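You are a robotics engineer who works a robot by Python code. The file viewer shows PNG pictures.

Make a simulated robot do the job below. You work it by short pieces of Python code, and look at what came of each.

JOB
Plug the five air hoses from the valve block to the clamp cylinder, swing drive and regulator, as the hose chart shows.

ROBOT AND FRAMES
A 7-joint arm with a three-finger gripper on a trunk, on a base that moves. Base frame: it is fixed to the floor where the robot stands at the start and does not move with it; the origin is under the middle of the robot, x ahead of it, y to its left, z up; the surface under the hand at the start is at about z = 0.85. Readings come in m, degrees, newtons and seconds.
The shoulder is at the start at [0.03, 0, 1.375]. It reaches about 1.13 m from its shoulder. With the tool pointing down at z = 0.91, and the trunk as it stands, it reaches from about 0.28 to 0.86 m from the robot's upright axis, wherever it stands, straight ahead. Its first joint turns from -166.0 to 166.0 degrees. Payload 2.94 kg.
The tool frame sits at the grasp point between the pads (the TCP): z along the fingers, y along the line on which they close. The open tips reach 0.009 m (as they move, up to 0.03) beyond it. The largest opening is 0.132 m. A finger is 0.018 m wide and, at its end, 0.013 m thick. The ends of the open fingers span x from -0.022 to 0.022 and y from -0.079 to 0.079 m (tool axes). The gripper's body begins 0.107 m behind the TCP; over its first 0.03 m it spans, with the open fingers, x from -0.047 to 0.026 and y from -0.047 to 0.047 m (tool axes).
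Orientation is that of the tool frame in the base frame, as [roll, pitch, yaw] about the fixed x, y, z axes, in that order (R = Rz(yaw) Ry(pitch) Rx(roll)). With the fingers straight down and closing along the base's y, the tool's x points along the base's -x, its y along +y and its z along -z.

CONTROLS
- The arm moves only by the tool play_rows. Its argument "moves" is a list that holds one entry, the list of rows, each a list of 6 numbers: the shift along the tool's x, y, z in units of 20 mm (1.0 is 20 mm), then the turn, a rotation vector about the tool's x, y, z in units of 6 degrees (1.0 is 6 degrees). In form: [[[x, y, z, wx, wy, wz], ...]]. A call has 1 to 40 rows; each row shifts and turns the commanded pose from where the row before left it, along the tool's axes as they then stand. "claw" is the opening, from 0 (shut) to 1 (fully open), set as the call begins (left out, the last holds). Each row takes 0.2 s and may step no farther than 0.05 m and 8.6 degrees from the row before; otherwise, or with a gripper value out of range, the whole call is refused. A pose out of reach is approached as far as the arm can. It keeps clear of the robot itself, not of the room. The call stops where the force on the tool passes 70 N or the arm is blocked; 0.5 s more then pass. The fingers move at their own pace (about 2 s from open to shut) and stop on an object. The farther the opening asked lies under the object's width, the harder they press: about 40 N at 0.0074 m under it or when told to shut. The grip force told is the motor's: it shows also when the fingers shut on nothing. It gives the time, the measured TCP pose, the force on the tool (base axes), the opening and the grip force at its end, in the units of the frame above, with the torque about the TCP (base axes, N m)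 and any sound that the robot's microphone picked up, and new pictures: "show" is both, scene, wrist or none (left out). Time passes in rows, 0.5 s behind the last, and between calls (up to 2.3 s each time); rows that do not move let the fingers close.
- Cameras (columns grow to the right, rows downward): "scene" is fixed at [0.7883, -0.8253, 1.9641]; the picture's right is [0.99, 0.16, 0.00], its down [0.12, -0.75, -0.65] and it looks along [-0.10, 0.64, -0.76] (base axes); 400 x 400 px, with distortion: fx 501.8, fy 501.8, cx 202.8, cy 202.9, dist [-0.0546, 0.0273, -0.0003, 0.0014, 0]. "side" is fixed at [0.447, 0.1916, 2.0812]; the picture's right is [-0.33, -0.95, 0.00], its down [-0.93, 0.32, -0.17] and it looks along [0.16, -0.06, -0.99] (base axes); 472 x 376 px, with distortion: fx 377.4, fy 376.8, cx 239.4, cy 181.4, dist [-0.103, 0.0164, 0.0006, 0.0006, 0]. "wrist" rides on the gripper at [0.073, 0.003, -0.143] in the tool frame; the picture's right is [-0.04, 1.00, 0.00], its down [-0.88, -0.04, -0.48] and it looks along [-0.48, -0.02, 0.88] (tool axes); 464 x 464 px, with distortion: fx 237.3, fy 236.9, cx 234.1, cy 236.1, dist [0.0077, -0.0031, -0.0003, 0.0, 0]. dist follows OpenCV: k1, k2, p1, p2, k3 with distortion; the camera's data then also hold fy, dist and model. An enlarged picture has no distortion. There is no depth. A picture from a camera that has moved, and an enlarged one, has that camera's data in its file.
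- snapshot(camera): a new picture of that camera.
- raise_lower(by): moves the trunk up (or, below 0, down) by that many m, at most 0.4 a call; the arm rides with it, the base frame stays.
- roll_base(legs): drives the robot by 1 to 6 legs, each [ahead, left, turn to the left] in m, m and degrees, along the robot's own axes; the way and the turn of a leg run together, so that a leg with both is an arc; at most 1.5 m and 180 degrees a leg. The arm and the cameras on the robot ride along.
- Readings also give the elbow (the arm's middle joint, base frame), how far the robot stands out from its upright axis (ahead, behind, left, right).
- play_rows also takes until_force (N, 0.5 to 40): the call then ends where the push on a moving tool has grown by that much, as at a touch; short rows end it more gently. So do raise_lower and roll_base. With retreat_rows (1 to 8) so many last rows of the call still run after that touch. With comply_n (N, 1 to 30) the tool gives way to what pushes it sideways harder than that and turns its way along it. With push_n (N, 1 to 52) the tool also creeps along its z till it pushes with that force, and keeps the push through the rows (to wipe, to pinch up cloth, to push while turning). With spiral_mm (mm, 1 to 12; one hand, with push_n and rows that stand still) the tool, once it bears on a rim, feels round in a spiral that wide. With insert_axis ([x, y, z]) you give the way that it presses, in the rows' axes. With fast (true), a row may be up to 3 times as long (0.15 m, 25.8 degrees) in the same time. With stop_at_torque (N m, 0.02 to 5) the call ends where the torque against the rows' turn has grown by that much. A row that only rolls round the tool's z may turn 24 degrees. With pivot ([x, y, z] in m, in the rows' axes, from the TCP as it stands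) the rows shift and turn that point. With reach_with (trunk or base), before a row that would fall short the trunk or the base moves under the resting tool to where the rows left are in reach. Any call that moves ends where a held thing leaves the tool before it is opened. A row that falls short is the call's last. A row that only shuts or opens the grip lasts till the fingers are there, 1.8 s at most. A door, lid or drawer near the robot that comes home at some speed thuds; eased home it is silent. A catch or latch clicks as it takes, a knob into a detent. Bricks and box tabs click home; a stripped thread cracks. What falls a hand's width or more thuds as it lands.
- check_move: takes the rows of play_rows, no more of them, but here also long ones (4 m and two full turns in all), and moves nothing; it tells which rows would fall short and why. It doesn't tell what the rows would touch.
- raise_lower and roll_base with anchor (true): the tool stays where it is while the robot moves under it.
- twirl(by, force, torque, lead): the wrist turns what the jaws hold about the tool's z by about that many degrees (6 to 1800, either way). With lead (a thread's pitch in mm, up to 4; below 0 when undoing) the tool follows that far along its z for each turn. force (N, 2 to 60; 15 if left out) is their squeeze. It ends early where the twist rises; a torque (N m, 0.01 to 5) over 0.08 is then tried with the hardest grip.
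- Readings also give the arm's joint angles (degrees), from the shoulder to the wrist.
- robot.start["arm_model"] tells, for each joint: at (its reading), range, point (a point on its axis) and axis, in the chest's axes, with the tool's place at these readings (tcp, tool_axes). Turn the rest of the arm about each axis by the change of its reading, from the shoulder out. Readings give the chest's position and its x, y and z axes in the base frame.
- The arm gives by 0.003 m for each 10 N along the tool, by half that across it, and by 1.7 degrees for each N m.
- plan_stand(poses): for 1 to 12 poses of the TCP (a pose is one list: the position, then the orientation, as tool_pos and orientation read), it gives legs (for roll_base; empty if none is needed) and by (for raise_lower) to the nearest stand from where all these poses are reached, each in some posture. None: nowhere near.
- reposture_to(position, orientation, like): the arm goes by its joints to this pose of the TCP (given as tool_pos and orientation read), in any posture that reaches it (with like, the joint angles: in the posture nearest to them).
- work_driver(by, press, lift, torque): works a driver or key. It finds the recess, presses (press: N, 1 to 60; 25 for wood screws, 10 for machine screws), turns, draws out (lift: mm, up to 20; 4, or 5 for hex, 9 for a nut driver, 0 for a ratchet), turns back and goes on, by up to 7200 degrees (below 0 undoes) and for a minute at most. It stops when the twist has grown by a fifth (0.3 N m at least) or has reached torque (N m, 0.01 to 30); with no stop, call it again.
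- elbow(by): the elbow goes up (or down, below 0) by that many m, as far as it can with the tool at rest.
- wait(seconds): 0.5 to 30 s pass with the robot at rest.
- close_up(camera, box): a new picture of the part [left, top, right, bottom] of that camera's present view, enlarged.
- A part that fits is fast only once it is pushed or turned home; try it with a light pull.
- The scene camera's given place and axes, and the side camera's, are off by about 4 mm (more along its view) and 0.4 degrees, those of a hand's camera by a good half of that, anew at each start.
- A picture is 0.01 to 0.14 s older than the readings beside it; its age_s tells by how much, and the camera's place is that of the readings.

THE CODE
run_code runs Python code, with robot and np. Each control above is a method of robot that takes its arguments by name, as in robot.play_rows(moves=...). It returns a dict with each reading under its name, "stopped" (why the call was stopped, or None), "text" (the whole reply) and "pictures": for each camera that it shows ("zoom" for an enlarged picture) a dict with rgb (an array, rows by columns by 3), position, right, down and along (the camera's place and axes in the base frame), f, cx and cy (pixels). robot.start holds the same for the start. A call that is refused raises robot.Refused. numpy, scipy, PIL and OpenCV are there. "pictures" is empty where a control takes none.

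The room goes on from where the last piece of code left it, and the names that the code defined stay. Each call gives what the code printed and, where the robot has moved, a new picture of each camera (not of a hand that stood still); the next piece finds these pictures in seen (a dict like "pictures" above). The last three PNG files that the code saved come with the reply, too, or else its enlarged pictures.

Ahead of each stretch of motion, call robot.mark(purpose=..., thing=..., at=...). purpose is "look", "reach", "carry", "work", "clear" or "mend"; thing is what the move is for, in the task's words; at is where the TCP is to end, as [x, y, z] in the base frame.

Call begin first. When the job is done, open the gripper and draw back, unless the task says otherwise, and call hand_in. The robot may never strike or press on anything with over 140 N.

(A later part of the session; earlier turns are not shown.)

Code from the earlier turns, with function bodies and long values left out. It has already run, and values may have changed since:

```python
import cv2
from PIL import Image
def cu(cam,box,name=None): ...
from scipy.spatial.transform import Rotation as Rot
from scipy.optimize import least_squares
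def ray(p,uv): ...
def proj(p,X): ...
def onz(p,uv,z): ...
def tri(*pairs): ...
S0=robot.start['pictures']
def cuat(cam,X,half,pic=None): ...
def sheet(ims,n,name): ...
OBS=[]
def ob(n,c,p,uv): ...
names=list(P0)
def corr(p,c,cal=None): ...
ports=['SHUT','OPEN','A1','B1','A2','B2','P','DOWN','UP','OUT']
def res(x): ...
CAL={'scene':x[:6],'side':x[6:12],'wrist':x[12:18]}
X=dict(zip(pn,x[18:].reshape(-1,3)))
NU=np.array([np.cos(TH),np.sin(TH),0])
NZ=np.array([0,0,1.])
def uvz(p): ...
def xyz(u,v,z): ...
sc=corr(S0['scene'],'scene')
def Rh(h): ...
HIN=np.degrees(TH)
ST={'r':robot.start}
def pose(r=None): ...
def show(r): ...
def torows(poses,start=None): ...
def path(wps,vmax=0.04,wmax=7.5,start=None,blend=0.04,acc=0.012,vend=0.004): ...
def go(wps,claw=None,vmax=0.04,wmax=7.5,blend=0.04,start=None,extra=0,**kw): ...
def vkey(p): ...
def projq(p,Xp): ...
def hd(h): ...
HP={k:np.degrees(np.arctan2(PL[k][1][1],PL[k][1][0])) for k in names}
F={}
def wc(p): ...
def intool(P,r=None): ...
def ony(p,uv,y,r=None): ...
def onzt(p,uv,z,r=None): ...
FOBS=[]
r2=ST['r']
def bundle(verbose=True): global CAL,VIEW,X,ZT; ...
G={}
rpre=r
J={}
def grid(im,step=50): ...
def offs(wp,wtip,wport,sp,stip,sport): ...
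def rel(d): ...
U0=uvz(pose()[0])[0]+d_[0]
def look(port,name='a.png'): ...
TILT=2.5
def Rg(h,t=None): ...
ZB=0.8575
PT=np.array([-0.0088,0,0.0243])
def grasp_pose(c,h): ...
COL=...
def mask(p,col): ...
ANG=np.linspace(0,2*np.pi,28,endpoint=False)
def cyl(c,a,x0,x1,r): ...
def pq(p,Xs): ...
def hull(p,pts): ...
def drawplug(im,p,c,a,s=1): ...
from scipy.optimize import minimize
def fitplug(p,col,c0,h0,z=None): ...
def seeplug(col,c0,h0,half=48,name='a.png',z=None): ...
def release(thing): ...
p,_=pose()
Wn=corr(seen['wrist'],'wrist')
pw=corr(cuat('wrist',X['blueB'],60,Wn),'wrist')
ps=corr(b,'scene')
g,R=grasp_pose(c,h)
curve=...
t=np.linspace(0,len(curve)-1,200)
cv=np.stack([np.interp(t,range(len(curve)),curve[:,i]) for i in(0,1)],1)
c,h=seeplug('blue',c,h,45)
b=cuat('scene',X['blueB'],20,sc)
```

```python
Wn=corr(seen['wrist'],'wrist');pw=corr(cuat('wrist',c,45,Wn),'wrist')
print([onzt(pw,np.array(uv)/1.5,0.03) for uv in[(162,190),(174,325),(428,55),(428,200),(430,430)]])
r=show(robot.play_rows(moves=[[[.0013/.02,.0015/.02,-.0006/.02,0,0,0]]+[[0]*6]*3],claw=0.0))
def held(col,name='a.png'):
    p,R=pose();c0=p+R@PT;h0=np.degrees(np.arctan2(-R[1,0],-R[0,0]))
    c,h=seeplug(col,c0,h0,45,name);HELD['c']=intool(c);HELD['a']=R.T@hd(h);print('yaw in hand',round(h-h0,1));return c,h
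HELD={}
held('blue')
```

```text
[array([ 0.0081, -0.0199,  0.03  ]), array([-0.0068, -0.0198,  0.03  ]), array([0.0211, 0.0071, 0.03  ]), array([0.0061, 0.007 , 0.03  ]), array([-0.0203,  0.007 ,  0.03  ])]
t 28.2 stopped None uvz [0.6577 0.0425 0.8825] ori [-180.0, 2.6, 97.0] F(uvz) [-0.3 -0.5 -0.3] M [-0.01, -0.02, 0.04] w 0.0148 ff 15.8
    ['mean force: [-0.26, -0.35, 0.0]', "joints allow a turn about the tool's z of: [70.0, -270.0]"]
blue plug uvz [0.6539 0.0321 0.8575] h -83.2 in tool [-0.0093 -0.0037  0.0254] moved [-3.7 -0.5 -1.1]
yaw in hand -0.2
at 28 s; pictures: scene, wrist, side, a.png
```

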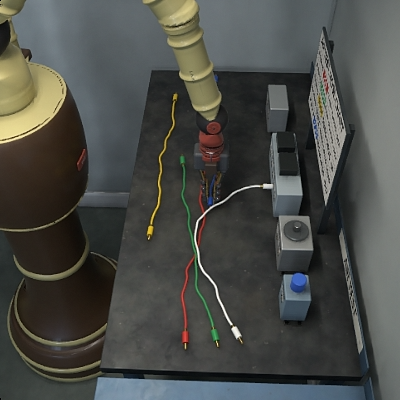

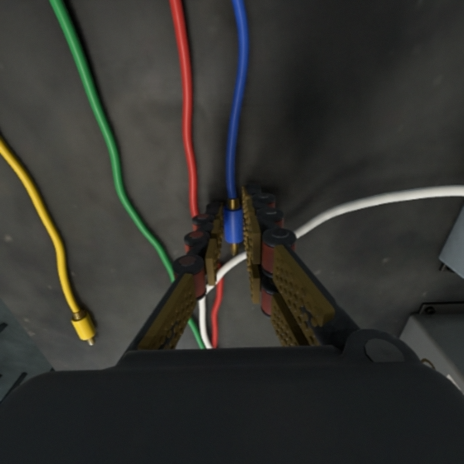

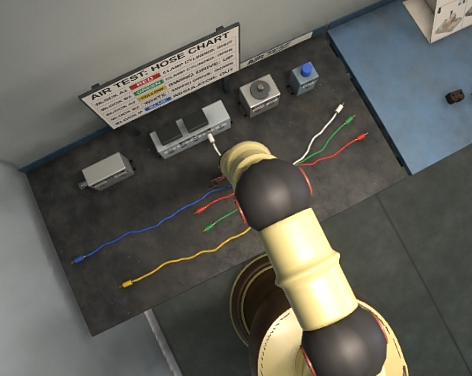

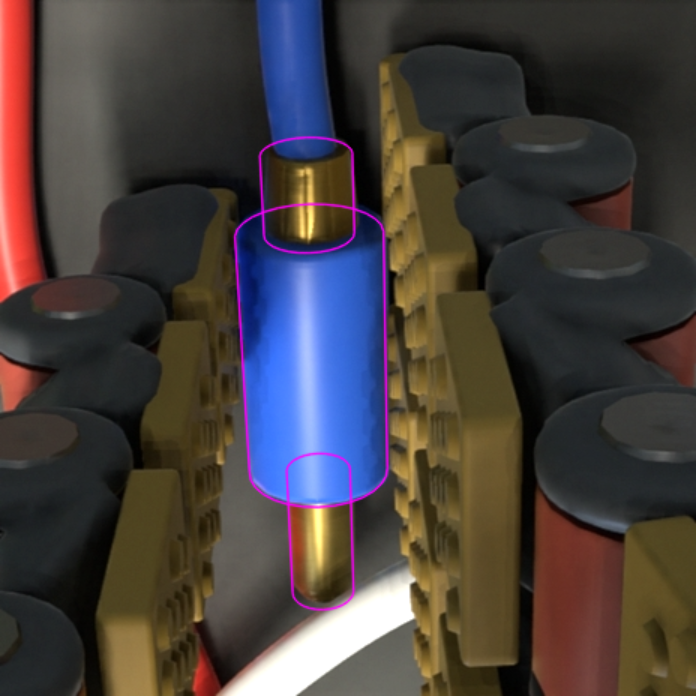

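```python
s=robot.snapshot(camera='wrist');print(s.keys(),s['text'])
def camR(p):
    A=np.stack([p['right'],p['down'],p['along']],1);U,_,Vt=np.linalg.svd(A);return U@Vt
p0,R0=pose(robot.start);CP=R0.T@(S0['wrist']['position']-p0);CR=R0.T@camR(S0['wrist']);print(CP)
def toolfrom(p):
    R=camR(p)@CR.T;return np.array(p['position'])-R@CP,R
a,Ra=toolfrom(s['pictures']['wrist']);p,R=pose();print(uvz(a),uvz(p),np.degrees(Rot.from_matrix(R.T@Ra).as_rotvec()))
a,Ra=toolfrom(seen['wrist']);print(uvz(a))
for nm,pic,rr in[('F',F['pl'],r2),('pre',G['pre'],rpre)]:
    a,Ra=toolfrom(pic);p,R=pose(rr);print(nm,R.T@(a-p),np.degrees(Rot.from_matrix(R.T@Ra).as_rotvec()))
```

```text
dict_keys(['stopped', 'text', 'taken', 'pictures']) taken
[ 0.0737  0.003  -0.1424]
[0.6575 0.0423 0.8839] [0.6577 0.0425 0.8825] [-0.0827 -0.0977 -0.0688]
[0.6575 0.0423 0.8839]
F [0.0005 0.0033 0.0007] [-0.1198 -0.0689 -0.0635]
pre [-0.0008  0.0015 -0.0013] [-0.1707 -0.0935  0.005 ]
at 28 s; pictures: none, as the robot has not moved
```

```python
def asr(p,R): return {'tool_pos':list(p),'orientation':list(Rot.from_matrix(R).as_euler('xyz',degrees=True))}
def sync():
    w=robot.snapshot(camera='wrist')['pictures']['wrist'];ST['r']=asr(*toolfrom(w));ST['w']=w;return w
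rF=asr(*toolfrom(F['pl']));FOBS=[(a,b_,c_,d_,rF) for a,b_,c_,d_,e_ in FOBS]
ob('B2','scene',J['s'],(312,234))
bundle();sd=corr(S0['side'],'side');sc=corr(S0['scene'],'scene')
def seeplug(col,c0,h0,half=48,name='a.png',z=None):
    Wn=corr(sync(),'wrist')
    p=corr(cuat('wrist',c0,half,Wn),'wrist');c,h,im=fitplug(p,col,c0,h0,z)
    print(col,'plug uvz',uvz(c),'h',round(h,1),'in tool',intool(c),'moved',(uvz(c-c0)*1000).round(1),'tcp',uvz(pose()[0]))
    Image.fromarray(cv2.resize(im,None,fx=1.5,fy=1.5)).save(name);return c,h
ZB=np.mean([X[k][2] for k in names]);print(ZB)
held('blue')
```

```text
cost 43.19734891929222 n 236 max 4.232828094875586 ztip 0.029973301930970402
scene [-0.0016 -0.0029  0.0098] [-0.0644 -0.4177 -0.5225]
side [0.0006 0.0019 0.0049] [-0.0966 -0.2017 -0.1616]
wrist [0.0005 0.0014 0.0002] [ 0.0719  0.215  -0.464 ]
SHUT [0.8322 0.4479 0.8932]
OPEN [0.8327 0.3777 0.8932]
A1 [0.8344 0.2029 0.8934]
B1 [0.8347 0.158  0.8934]
A2 [0.8351 0.1129 0.8933]
B2 [0.8353 0.068  0.8935]
P [0.8358 0.0229 0.8934]
DOWN [ 0.8368 -0.112   0.8937]
UP [ 0.837  -0.1617  0.8938]
OUT [ 0.8382 -0.2968  0.8942]
redA [0.626  0.201  0.8574]
redB [ 0.6127 -0.3884  0.8571]
greenA [0.5652 0.1994 0.8572]
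greenB [ 0.6826 -0.3797  0.857 ]
yellowA [0.5161 0.5108 0.8568]
yellowB [ 0.4948 -0.0803  0.8569]
whiteA [0.7113 0.3747 0.8573]
whiteB [ 0.7055 -0.2167  0.8571]
blueA [0.655  0.6254 0.8571]
blueB [0.6592 0.0339 0.857 ]
big None scene [-4.2328 -0.0739]
0.8570717435260345
blue plug uvz [0.6572 0.0328 0.8571] h -83.0 in tool [-0.0081 -0.0003  0.0273] moved [-0.4  0.2 -1.6] tcp [0.6575 0.0423 0.8839]
yaw in hand 0.0
at 28 s; pictures: a.png
```

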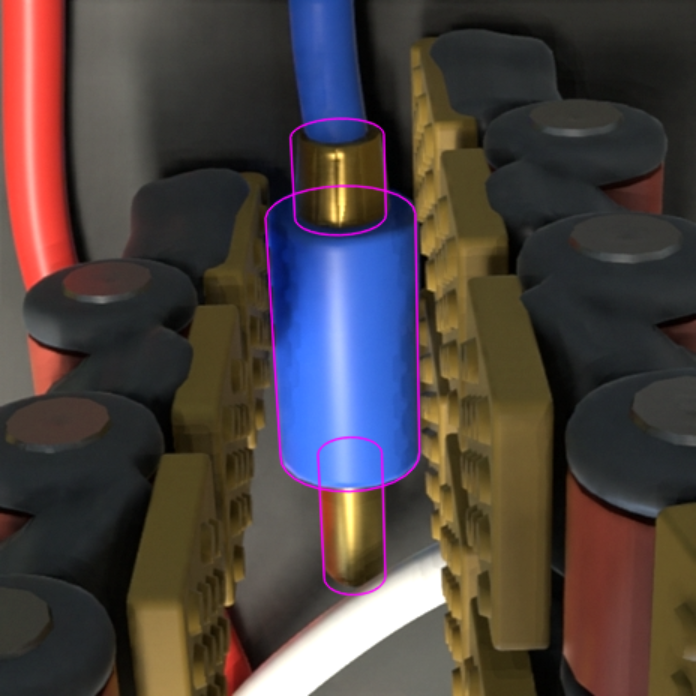

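```python
def bundle(verbose=True):
    global CAL,X,VIEW,ZT,sd,sc
    pn=sorted(set(o[0] for o in OBS));vs=sorted(set(vkey(o[2]) for o in OBS if o[1]=='wrist'))
    nv=len(vs)
    def unpack(x):
        return {'scene':x[:6],'side':x[6:12],'wrist':x[12:18]},dict(zip(vs,x[18:18+6*nv].reshape(-1,6))),dict(zip(pn,x[18+6*nv:-1].reshape(-1,3))),x[-1]
    ALL=OBS+[(None,c,p,np.array(uv,float)) for c,p,uv,pt,rr in FOBS]
    AA=np.array([camR(o[2]) for o in ALL]);PO=np.array([o[2]['position'] for o in ALL]);FF=np.array([o[2]['f'] for o in ALL]);CC=np.array([[o[2]['cx'],o[2]['cy']] for o in ALL]);UV=np.array([o[3] for o in ALL])
    FP=[pose(o[4]) for o in FOBS];KK=[vkey(o[2]) if(o[1]=='wrist' and o[0]) else None for o in ALL]
    fs=np.array([0.0004 if o[0]=='wrist' else 0.0018 for o in FOBS])
    def res(x):
        cal,vw,XX,zt=unpack(x)
        cs=np.array([cal[o[1]]+(vw[k] if k else 0) for o,k in zip(ALL,KK)]);Xs=np.array([XX[o[0]] for o in OBS]+[p+R@np.array([o[3][0],o[3][1],zt]) for o,(p,R) in zip(FOBS,FP)])
        d=np.einsum('nji,nj->ni',AA,Xs-PO)-cs[:,:3];d=Rot.from_rotvec(cs[:,3:]).inv().apply(d)
        sig=np.maximum(1.5,0.00015*FF/d[:,2]);sig[len(OBS):]=fs*(FF/d[:,2])[len(OBS):]
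        r=list(((CC+FF[:,None]*d[:,:2]/d[:,2:]-UV)/sig[:,None]).ravel())
        for c,s in(('scene',1),('side',1),('wrist',.6)):
            r+=list(cal[c][:3]/(np.array([.003,.003,.005])*s))+list(cal[c][3:]/(np.radians(.3)*s))
        for v in vs: r+=list(vw[v][:3]/0.001)+list(vw[v][3:]/np.radians(0.12))
        zs=np.array([XX[k][2] for k in names]);r+=list((zs-zs.mean())/0.0004)
        zs=np.array([XX[k][2] for k in ports[2:7]]);r+=list((zs-zs.mean())/0.0002)
        r+=[(XX['SHUT'][2]-XX['OPEN'][2])/.0002,(XX['UP'][2]-XX['DOWN'][2])/.0002,(zt-0.03)/0.0006]
        return np.array(r)
    x0=np.concatenate([CAL['scene'],CAL['side'],CAL['wrist'],np.zeros(6*nv)]+[X[n] if n in X else tri(*[(o[2],o[3]) for o in OBS if o[0]==n])[0] for n in pn]+[[0.03]])
    sol=least_squares(res,x0,x_scale=0.001,loss='soft_l1',f_scale=2)
    CAL,VIEW,X,ZT=unpack(sol.x);sd=corr(S0['side'],'side');sc=corr(S0['scene'],'scene')
    print('cost',sol.cost,'n',len(sol.fun),'max',np.abs(sol.fun).max(),'ztip',ZT)
    if verbose:
        for c in CAL: print(c,CAL[c][:3],np.degrees(CAL[c][3:]))
        for n in ports+(names if verbose==True else []): print(n,uvz(X[n]))
        e=sol.fun[:2*len(ALL)].reshape(-1,2)
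        for o,a in zip(ALL,e):
            if np.abs(a).max()>2.5: print('big',o[0],o[1],a)
bundle();ZB=np.mean([X[k][2] for k in names]);print(ZB)
PP=np.array([X[n] for n in ports]);print('line',np.degrees(np.arctan(-np.polyfit(PP[:,1],PP[:,0],1)[0])))
HELD['c']=np.array([-0.0088,0,0.0258])
def prepose(port,gap=0.010):
    R=Rg(HIN);return X[port]-(gap+0.0298)*NU-R@HELD['c'],R
tgt,Rt=prepose('OUT');print(uvz(tgt))
robot.mark(purpose='carry',thing='blue hose to regulator OUT',at=list(tgt))
p,R=pose()
r=go([(p+xyz(0,.012,.018),R),(p+xyz(.02,.005,.07),R),(xyz(.765,-.12,.965),Rg(-70)),(xyz(.775,-.285,.945),Rg(-25)),(tgt,Rt)],vmax=0.03,wmax=6,blend=0.02)
def look(port,name='a.png',half=12):
    sync()
    a=cu('wrist',[197,205,277,285]);b=cuat('scene',X[port]-0.02*NU,half,sc)
    sheet([grid(cv2.resize(cv2.convertScaleAbs(k['rgb'],alpha=1.6),None,fx=2,fy=2),100) for k in(a,b)],2,name)
    return a,b
LK=look('OUT')
```

```text
cost 35.124404688516385 n 236 max 2.60602589497041 ztip 0.029971277542996937
scene [-0.0016 -0.0022  0.009 ] [-0.0435 -0.4075 -0.3768]
side [0.0003 0.0016 0.0041] [-0.1102 -0.1967 -0.0585]
wrist [0.0005 0.0016 0.0006] [ 0.1193  0.1799 -0.3655]
SHUT [0.8335 0.4483 0.8925]
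OPEN [0.8338 0.378  0.8925]
A1 [0.8352 0.2029 0.8924]
B1 [0.8353 0.1579 0.8925]
A2 [0.8357 0.1128 0.8924]
B2 [0.8358 0.0678 0.8926]
P [0.8362 0.0227 0.8924]
DOWN [ 0.837  -0.1124  0.8929]
UP [ 0.8371 -0.1622  0.8929]
OUT [ 0.838  -0.2974  0.8935]
redA [0.6264 0.2013 0.8569]
redB [ 0.612  -0.3887  0.8566]
greenA [0.5656 0.1999 0.8567]
greenB [ 0.682  -0.3801  0.8565]
yellowA [0.517  0.5117 0.8564]
yellowB [ 0.4946 -0.0801  0.8565]
whiteA [0.7121 0.3751 0.8568]
whiteB [ 0.7052 -0.217   0.8566]
blueA [0.6563 0.6262 0.8566]
blueB [0.6594 0.034  0.8565]
big B2 scene [-0.0715  2.5654]
big None wrist [-0.0285 -2.606 ]
0.8566277294005115
line 7.5757357161829955
[ 0.7883 -0.2974  0.9189]
t 34.1 stopped None uvz [ 0.7883 -0.2968  0.9141] ori [179.6, 2.3, -173.0] F(uvz) [ 0.6 -0.3  0.3] M [0.0, -0.02, -0.03] w 0.0148 ff 40.6
    ["joints allow a turn about the tool's z of: [200.0, -140.0]"]
at 34 s; pictures: scene, wrist, side, a.png
```

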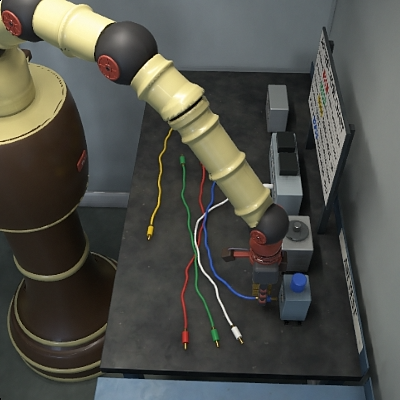

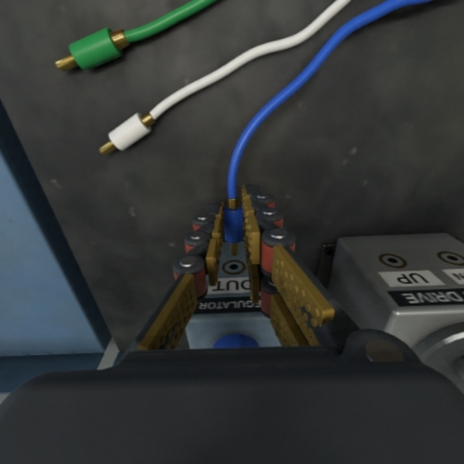

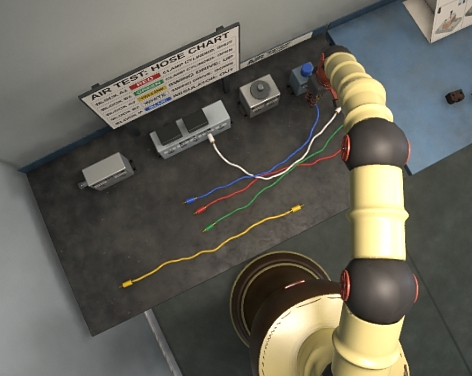

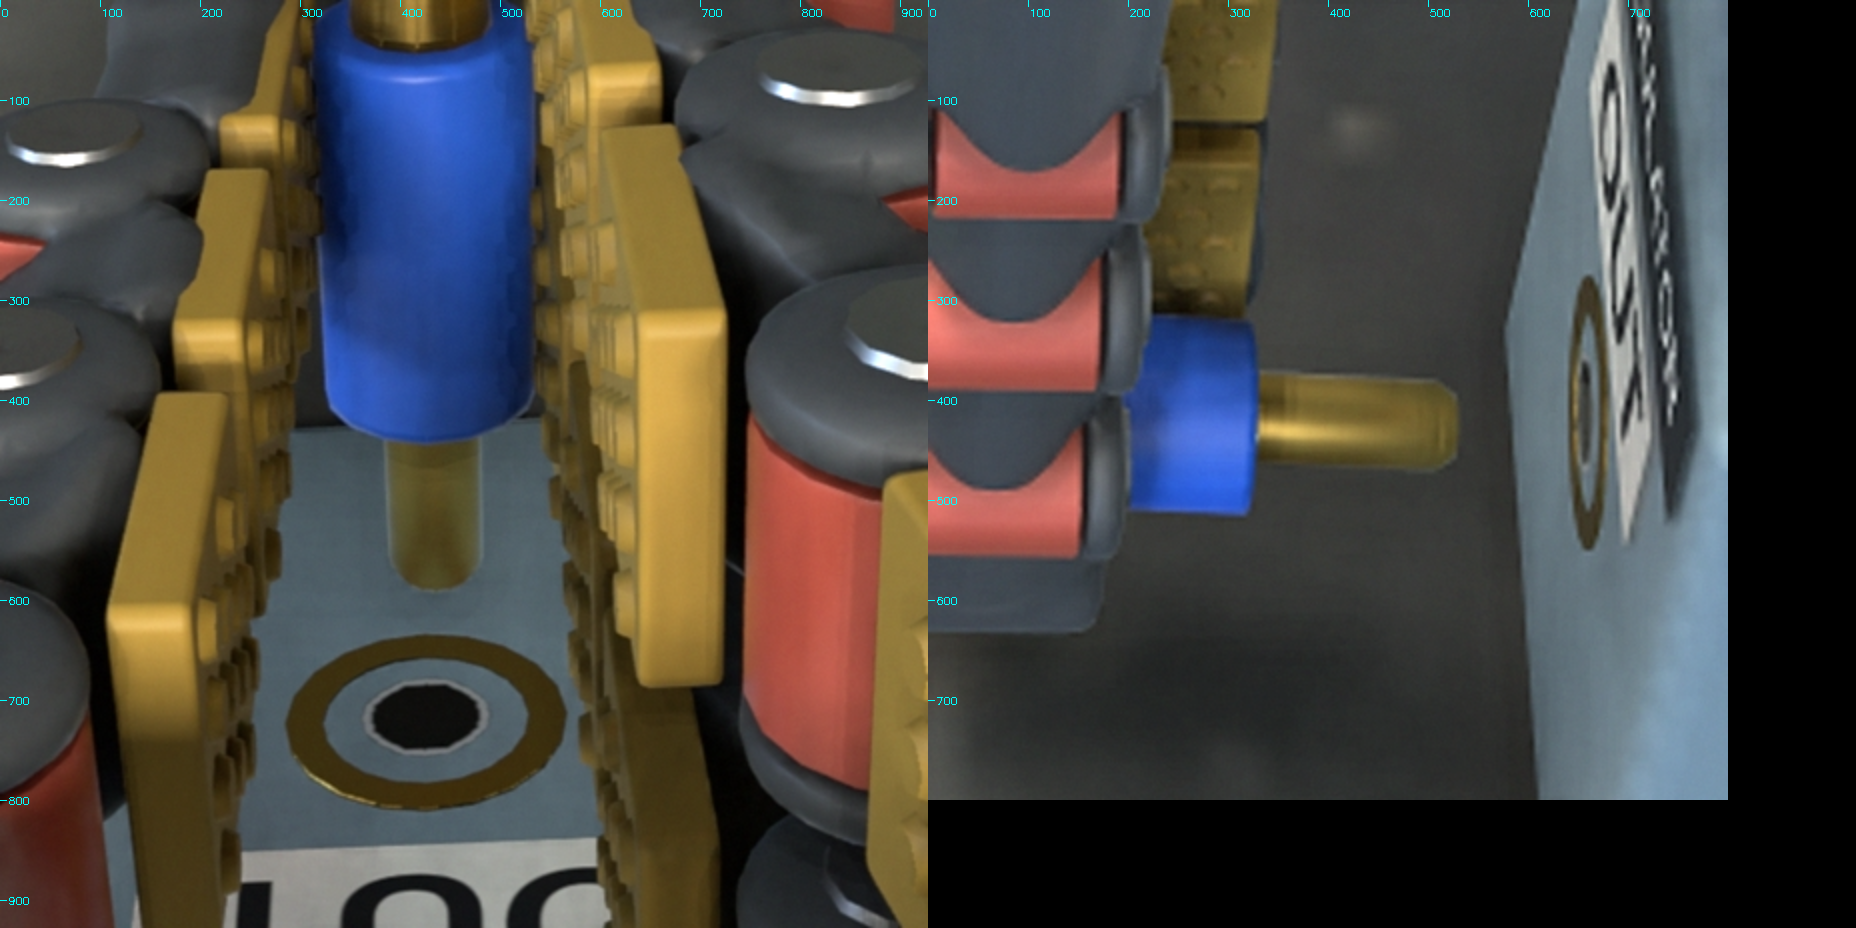

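```python
def offs(LK,wtip,wport,stip,sport):
    f=lambda uv:(np.array(uv,float)-.5)/2
    a=corr(LK[0],'wrist');b=corr(LK[1],'scene')
    T,e1=tri((a,f(wtip)),(b,f(stip)));Pp,e2=tri((a,f(wport)),(b,f(sport)))
    print('tip',uvz(T),e1,'in tool',intool(T),'port',uvz(Pp),e2,'port-tip uvz mm',(uvz(Pp-T)*1000).round(1));return Pp-T
def heard(r): return 'snap' in r['text']
def insert(d,thing,over=0.007):
    global U0
    d_=uvz(d);U0=uvz(pose()[0])[0]+d_[0]
    robot.mark(purpose='work',thing=thing,at=list(pose()[0]+d+0.0155*NU))
    a=min(0.005,d_[0]*.5);rest=d_[0]-a+0.008;n=int(np.ceil(rest/0.004))
    rows=[rel(xyz(a*.4,d_[1]*.6,d_[2]*.6)),rel(xyz(a*.6,d_[1]*.4,d_[2]*.4))]+[rel(xyz(rest/n,0,0))]*n
    r=show(robot.play_rows(moves=[rows],until_force=7));dep=uvz(pose()[0])[0]-U0;print('depth',dep)
    if dep<0.004: return False
    L=(0.0075 if not r['stopped'] else 0.0155-dep)+over;n=int(np.ceil(L/0.003))
    r=show(robot.play_rows(moves=[[rel(xyz(L/n,0,0))]*n+[[0]*6]],until_force=32));print('depth',uvz(pose()[0])[0]-U0)
    return heard(r)
def pull(F=None):
    F=-uvz(np.array(ST['last']['wrist_force']))[0] if F is None else F
    L=(F+6)*0.0005
    r=show(robot.play_rows(moves=[[rel(xyz(-L/3,0,0))]*3+[[0]*6]*2]));print('depth',uvz(pose()[0])[0]-U0);return r
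_show=show
def show(r):
    ST['last']=r;ST['r']=r;p,R=pose(r)
    print('t',r['t'],'uvz',uvz(p),'ori',r['orientation'],'F',uvz(np.array(r['wrist_force'])).round(1),'M',r['moment'],'w',r['grip_width'],'ff',r['finger_force'])
    ex=[l for l in r['text'].split('\n') if not l.startswith(('t:','tool_pos','orientation','wrist_force','moment','grip_width','finger_force','joint angles','elbow','trunk travel','robot x','stands out','chest','joints allow'))]
    if ex: print('   ',ex)
    return r
d=offs(LK,(435,573),(426,716),(531,426),(658,413))
ok=insert(d,'blue hose plug into regulator OUT');print(ok)
if ok: pull()
LK=look('OUT')
```

```text
tip [ 0.8282 -0.2967  0.8892] [0.0005, 0.0005] in tool [-0.0381 -0.0004  0.0285] port [ 0.8375 -0.2979  0.8941] [0.0003, 0.0003] port-tip uvz mm [ 9.3 -1.1  4.9]
t 35.6 uvz [ 0.8025 -0.2981  0.9199] ori [179.4, 2.0, -172.9] F [-3.3 -0.1  0.5] M [0.01, 0.03, 0.03] w 0.0148 ff 40.0
depth 0.004221278479186519
t 37.1 uvz [ 0.815  -0.2967  0.9194] ori [179.5, 1.4, -172.8] F [-14.   -0.    2.8] M [0.02, 0.24, -0.03] w 0.0148 ff 39.8
    ['heard: snap']
depth 0.01680098139123687
True
t 38.2 uvz [ 0.8145 -0.2979  0.92  ] ori [179.7, 2.4, -172.7] F [ 7.8 -0.1 -2.7] M [0.03, -0.07, 0.08] w 0.0148 ff 40.0
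    ['mean force: [5.04, 1.04, -3.0]']
depth 0.016240602882816035
at 38 s; pictures: scene, wrist, side, a.png
```

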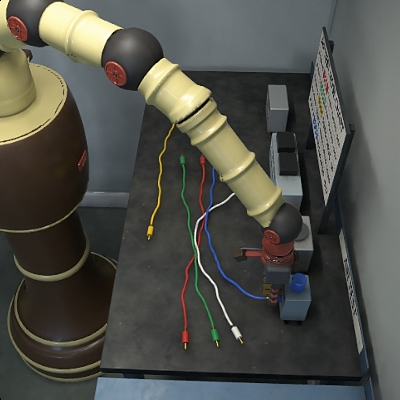

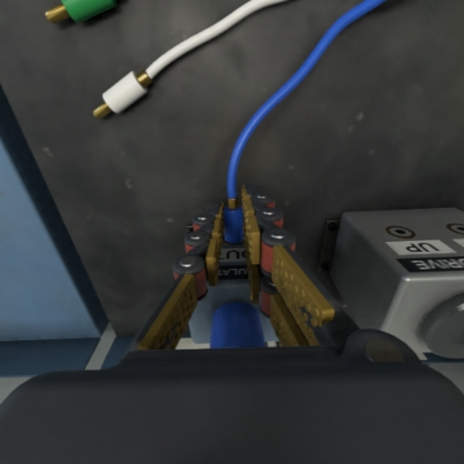

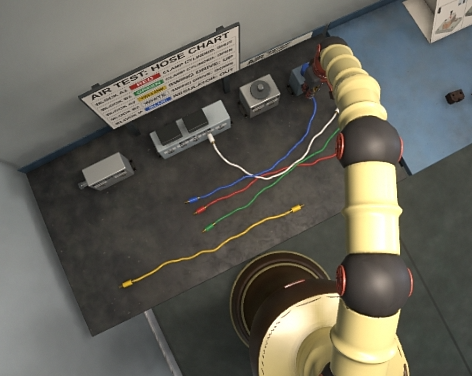

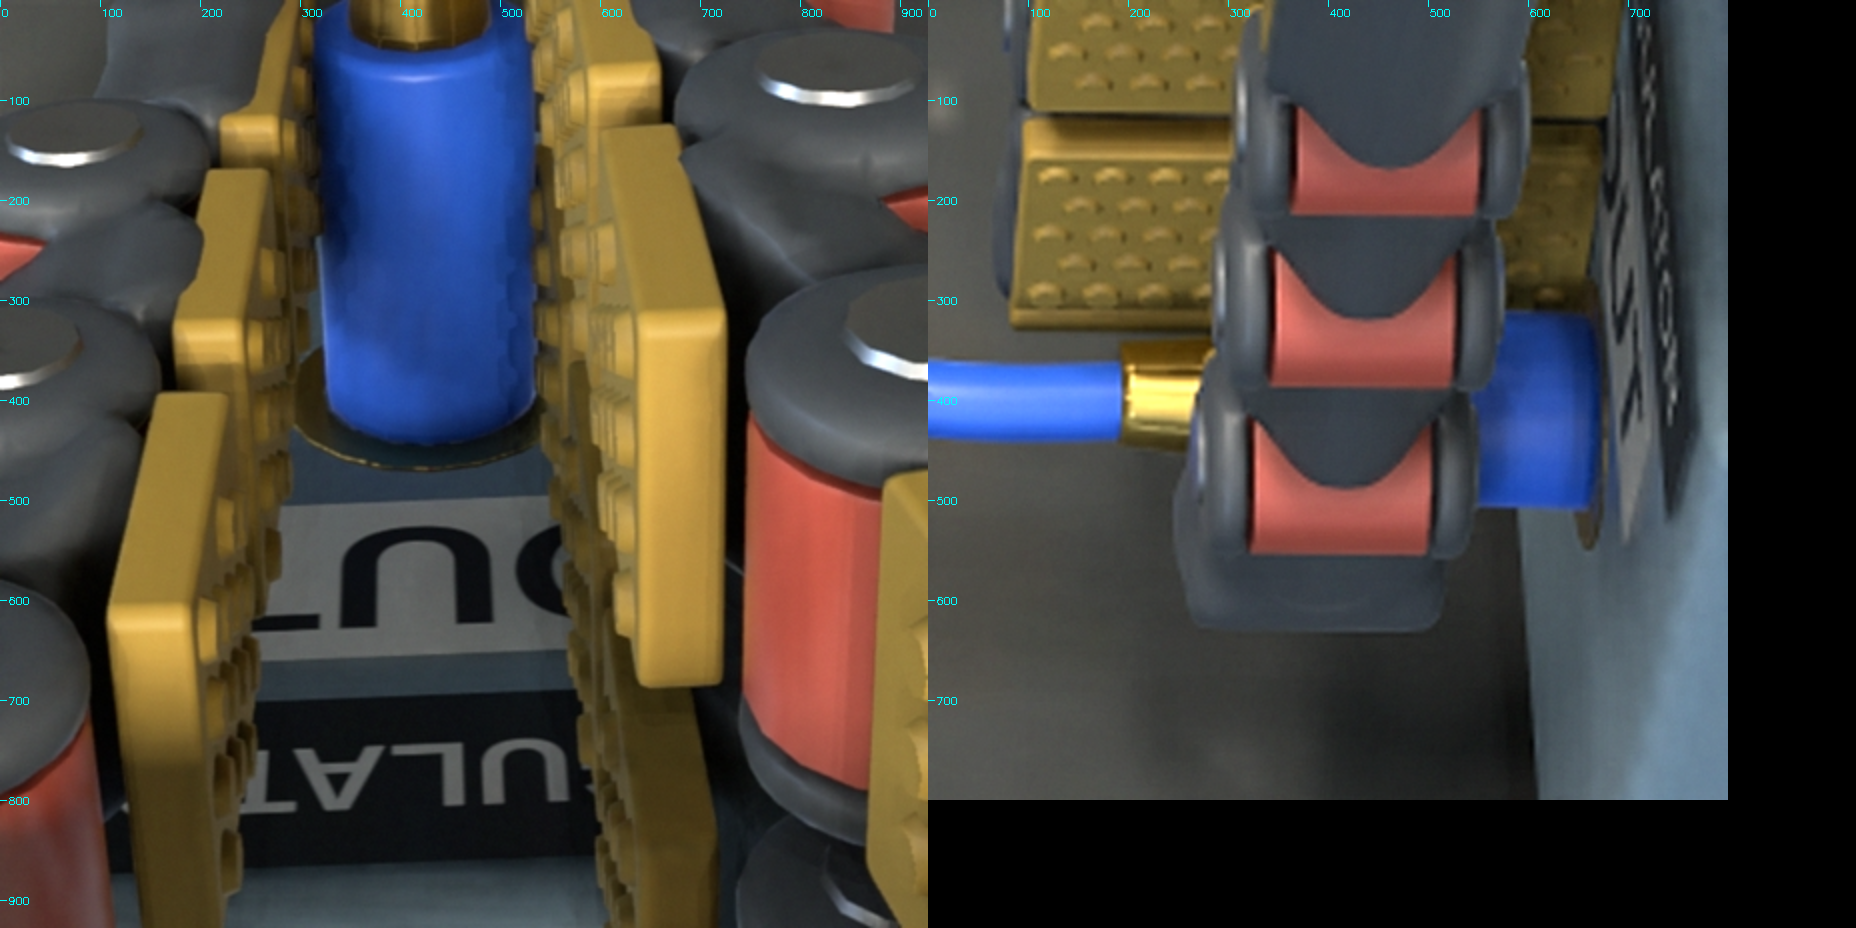

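```python
def findplug(col,uv,h0,cam='side',half=22,name=None):
    pic=sd if cam=='side' else sc
    c0=onz(pic,uv,ZB);p=corr(cuat(cam,c0,half,pic),cam);c,h,im=fitplug(p,col,c0,h0)
    print(col,cam,uvz(c),round(h,1));return c,h,im
cB,hB,im=findplug('blue',(191,200),100)
b=cuat('side',X['B2']-0.015*NU,9,sd);c_=cu('side',[170,120,330,247])
sheet([im,b['rgb'],c_['rgb']],3,'a.png')
```

```text
blue side [0.6682 0.2073 0.8566] 90.1
at 38 s; pictures: a.png
```

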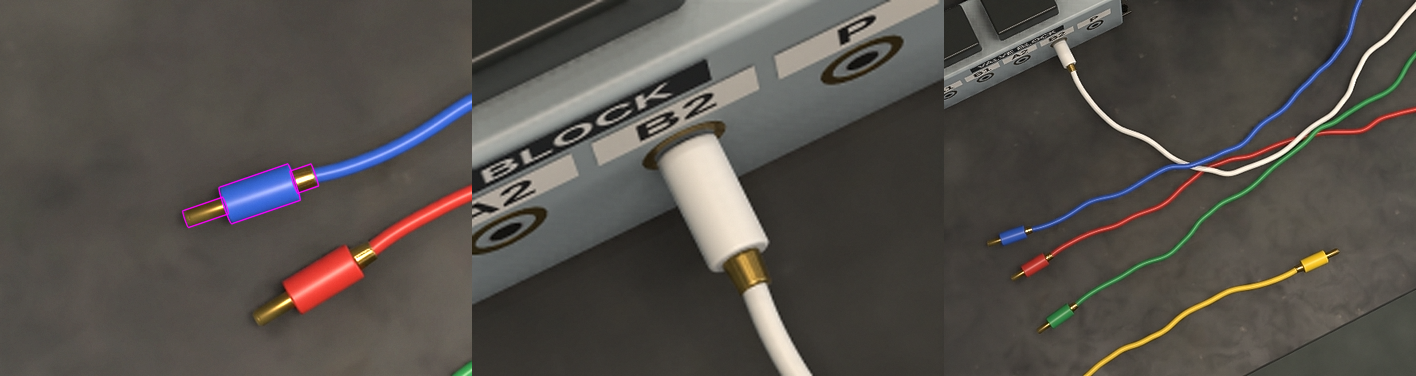

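```python
PT=np.array([-0.0088,0,0.0252])
def release(thing):
    robot.mark(purpose='clear',thing=thing,at=list(pose()[0]+xyz(-.012,0,.04)))
    r=show(robot.play_rows(moves=[[[0]*6]],claw=0.21));sync();return r
def reach(c,h,thing,via=(),vmax=0.042,up=0.05):
    g,R=grasp_pose(c,h);p,R0=pose()
    robot.mark(purpose='reach',thing=thing,at=list(g))
    dv=g-p;dv[2]=0;L=np.linalg.norm(dv)
    w=[(p+xyz(-.018,0,up),R0)]+list(via)+[(g-dv/L*min(.04,L*.25)+[0,0,.075],R),(g+[0,0,.024],R)]
    return go(w,vmax=vmax,wmax=8,blend=0.025)
release('blue hose plug in OUT')
r=reach(cB,hB,'blue hose, left plug')
c,h=seeplug('blue',cB,hB,55)
```

```text
t 39.9 uvz [ 0.8122 -0.2976  0.92  ] ori [179.6, 2.2, -172.9] F [-0.6  0.9 -0.2] M [-0.01, -0.02, -0.03] w 0.0276 ff 0.1
    ['mean force: [1.39, -0.16, -0.75]']
t 44.5 uvz [0.6664 0.1958 0.9013] ori [-179.8, 1.8, -90.0] F [ 0.5  0.3 -0.9] M [-0.01, 0.0, -0.04] w 0.0276 ff 0.0
blue plug uvz [0.6679 0.2071 0.8566] h 89.7 in tool [-0.0091 -0.0026  0.0465] moved [-0.3 -0.1  0. ] tcp [0.6639 0.197  0.9028]
at 45 s; pictures: scene, wrist, side, a.png
```

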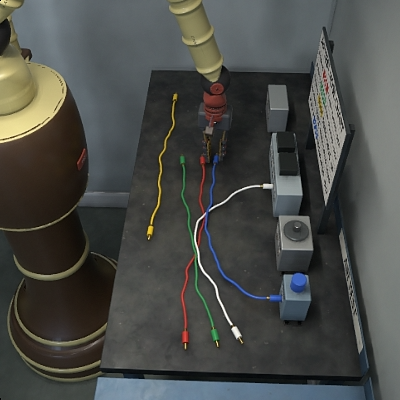

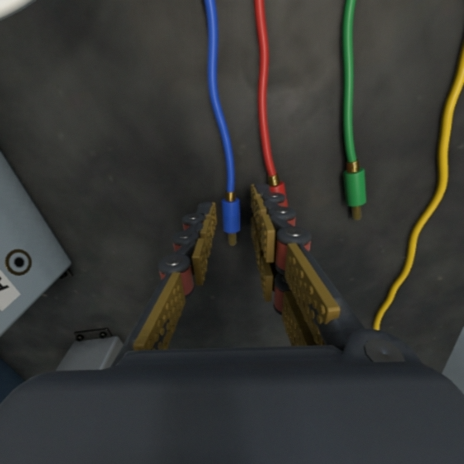

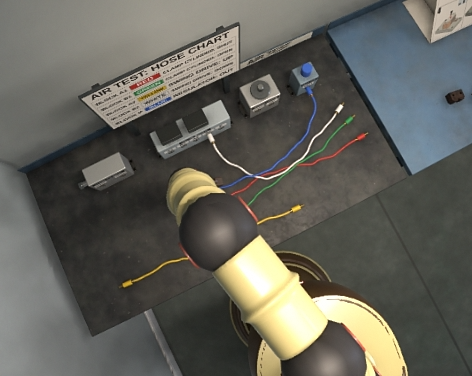

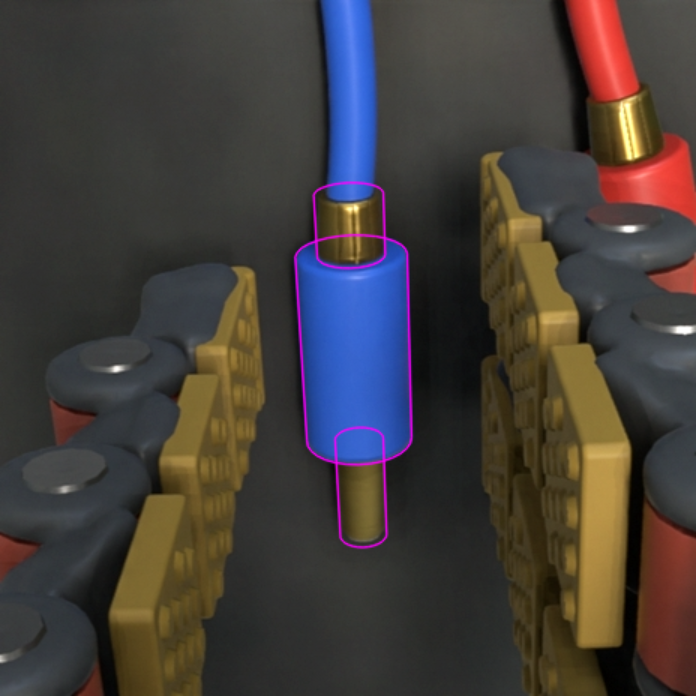

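```python
def pick(col,c,h,via=()):
    g,R=grasp_pose(c,h);sync()
    go(list(via)+[(g,R)],vmax=0.015,blend=0.004)
    c,h=seeplug(col,c,h,45,'b.png');e=intool(c)-PT;print('err',e)
    if np.abs(e).max()>0.005: print('NOT CLOSED');return False
    show(robot.play_rows(moves=[[[float(a) for a in e/.02]+[0,0,0]]+[[0]*6]*2],claw=0.0))
    sync();held(col);return True
pick('blue',c,h)
```

```text
t 45.4 uvz [0.6675 0.1964 0.8812] ori [179.8, 2.3, -90.1] F [0.2 0.1 0.5] M [0.02, 0.01, -0.01] w 0.0276 ff 0.1
blue plug uvz [0.667  0.2083 0.8566] h 89.9 in tool [-0.0089 -0.0008  0.0259] moved [-0.9  1.2  0. ] tcp [0.6651 0.1984 0.8821]
err [-0.0001 -0.0008  0.0007]
t 46.2 uvz [0.6691 0.1967 0.8788] ori [179.8, 2.7, -90.0] F [-0.1 -0.4 -0.3] M [0.04, -0.02, 0.02] w 0.0148 ff 10.2
    ['mean force: [-0.58, -0.03, 1.21]']
blue plug uvz [0.6682 0.2071 0.8566] h 89.8 in tool [-0.0068 -0.0003  0.024 ] moved [ 0.  -2.1  1.1] tcp [0.6671 0.1993 0.8803]
yaw in hand -0.3
at 46 s; pictures: scene, wrist, side, b.png, a.png
```

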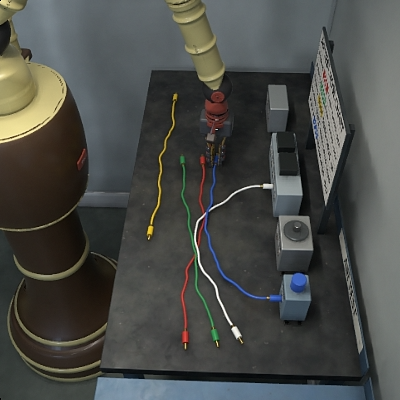

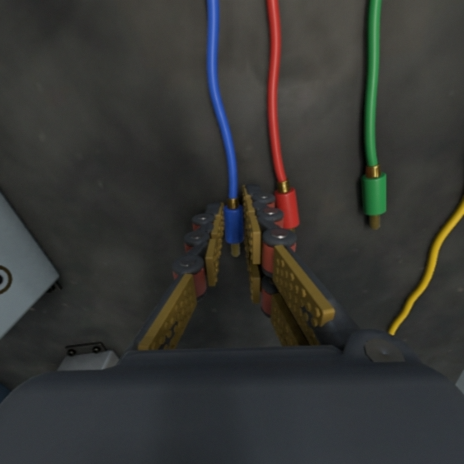

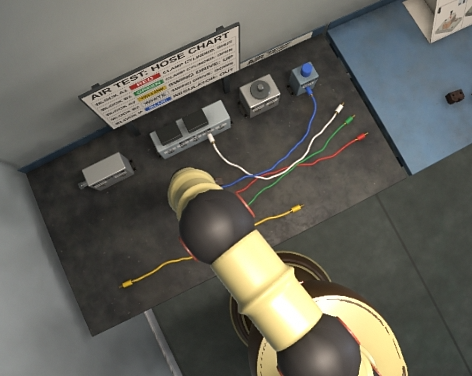

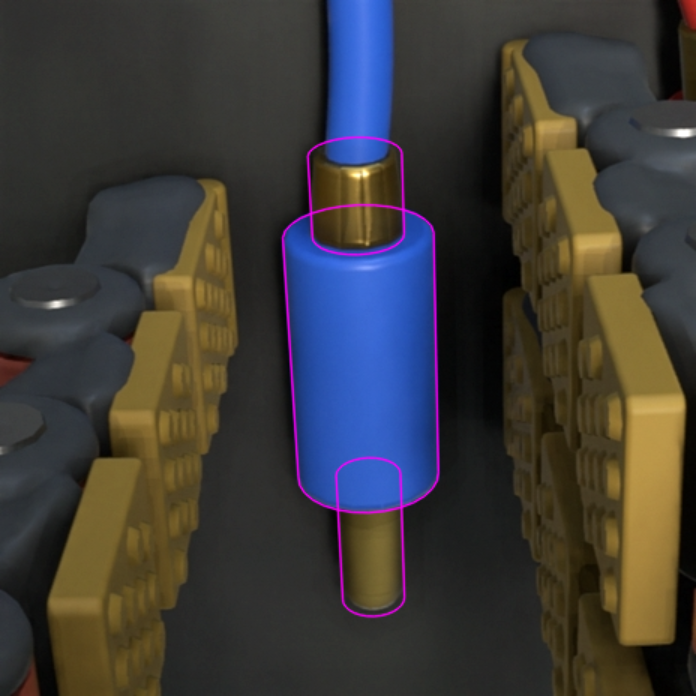

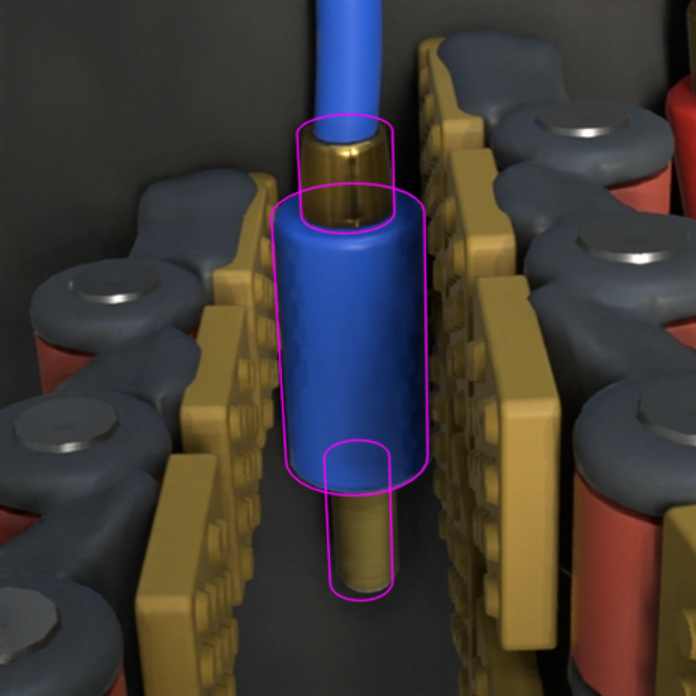

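```python
tgt,Rt=prepose('P');print(uvz(tgt),HELD)
robot.mark(purpose='carry',thing='blue hose to valve block P',at=list(tgt))
p,R=pose()
r=go([(p+xyz(0.005,-.005,.06),Rg(85)),(xyz(.745,.09,.985),Rg(45)),(xyz(.783,.023,.965),Rt),(tgt,Rt)],vmax=0.03,wmax=7,blend=0.02)
LK=look('P')
```

```text
[0.7886 0.023  0.9161] {'c': array([-0.0068, -0.0003,  0.024 ]), 'a': array([-0.9989, -0.0057,  0.0469])}
t 50.0 uvz [0.7896 0.0187 0.9163] ori [-179.6, 2.7, -172.8] F [-0.7  1.2 -0.3] M [0.04, 0.0, -0.02] w 0.0148 ff 40.0
at 50 s; pictures: scene, wrist, side, a.png
```

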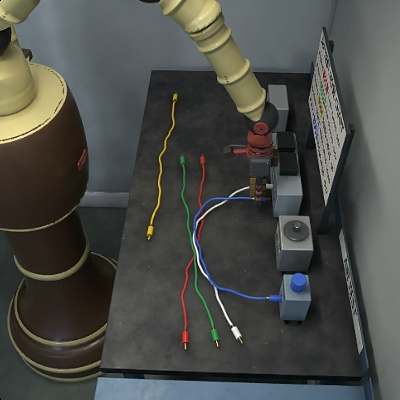

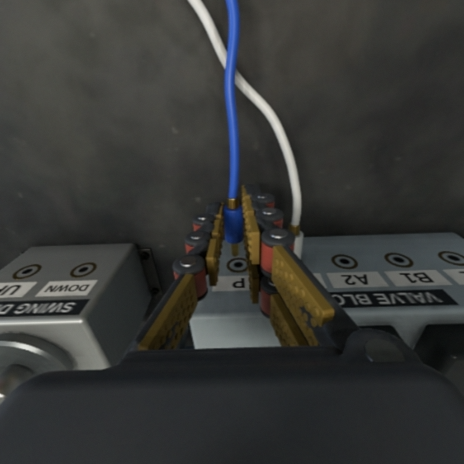

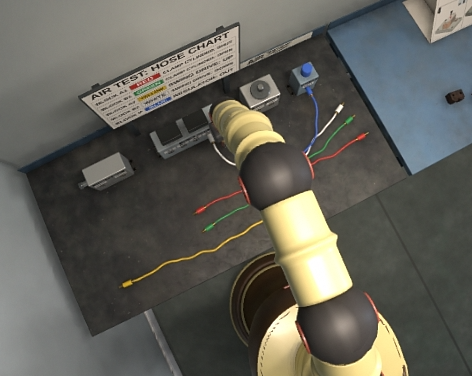

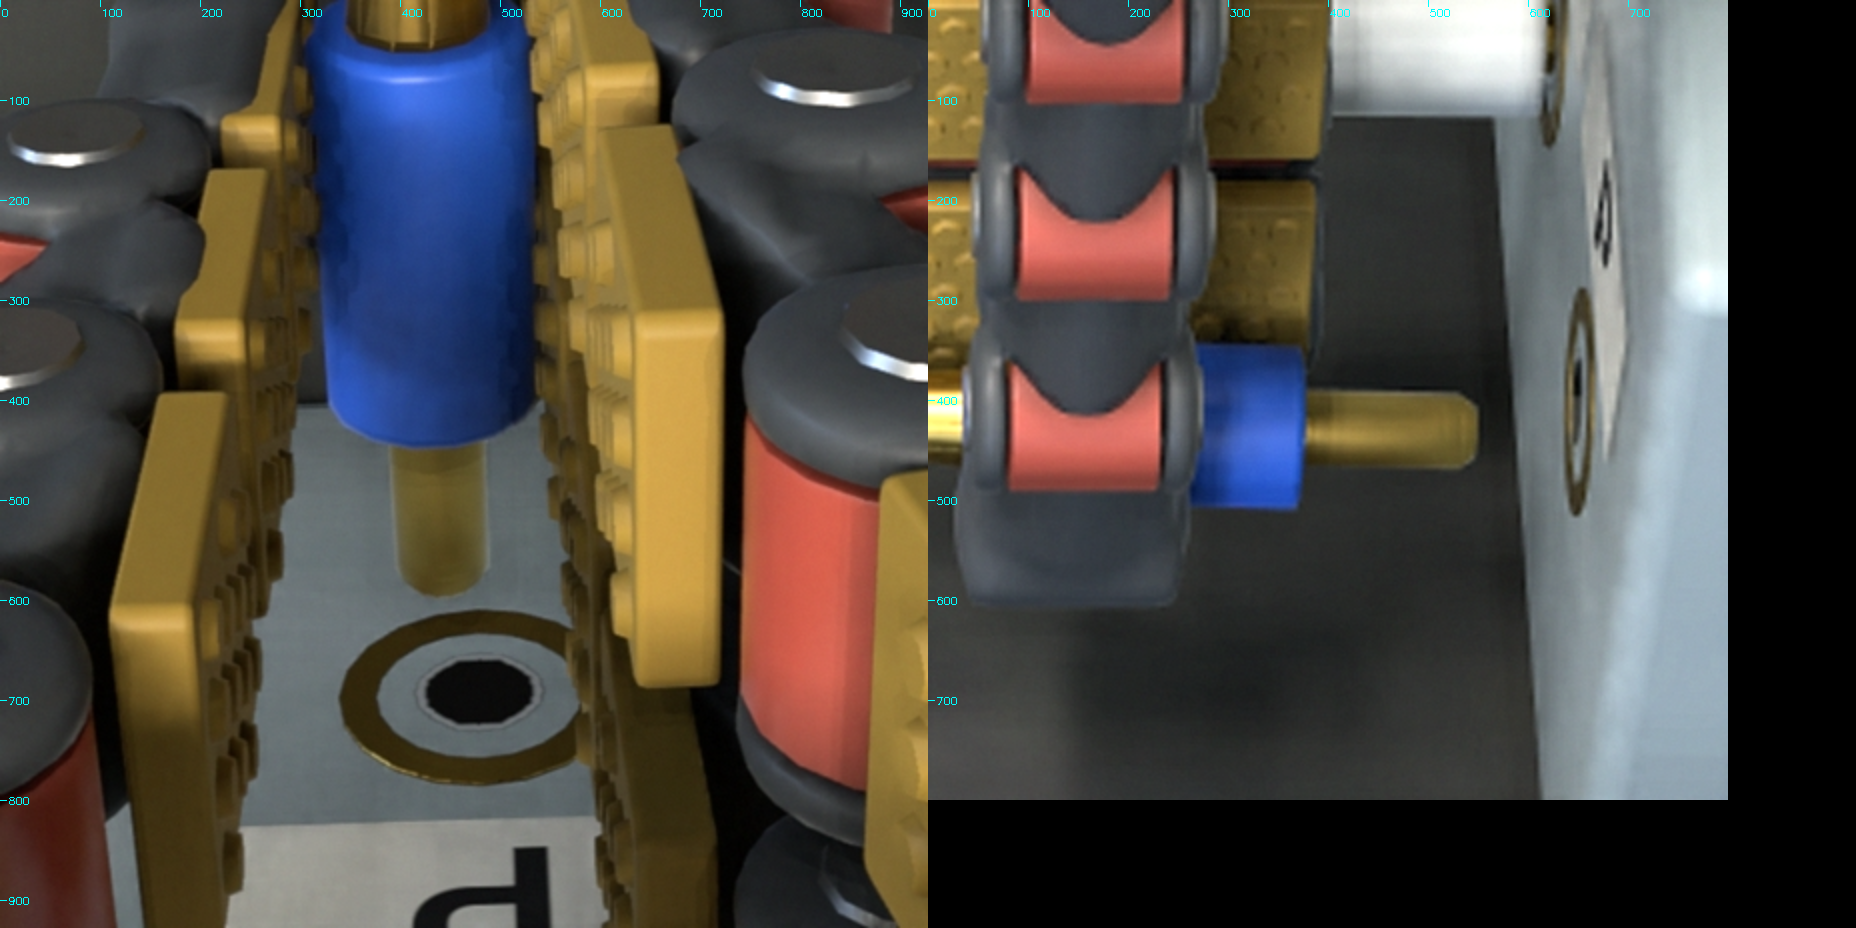

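```python
d=offs(LK,(441,579),(479,692),(551,431),(650,402))
ok=insert(d,'blue hose plug into valve block P');print(ok)
LK=look('P')
```

```text
tip [0.8268 0.0198 0.8925] [0.0001, 0.0001] in tool [-0.0363 -0.0001  0.0254] port [0.8358 0.0222 0.8943] [0.0, 0.0] port-tip uvz mm [9.  2.5 1.7]
t 51.6 uvz [0.8042 0.0228 0.9162] ori [179.9, 2.2, -172.9] F [-4.5  0.8  0.2] M [0.0, 0.15, -0.02] w 0.0148 ff 39.9
depth 0.005908656732870443
t 52.9 uvz [0.8145 0.0231 0.9166] ori [179.9, 1.6, -172.7] F [-15.9  -0.5   4.8] M [-0.01, 0.22, 0.05] w 0.0142 ff 40.2
    ['heard: snap']
depth 0.016228908080951565
True
at 53 s; pictures: scene, wrist, side, a.png
```

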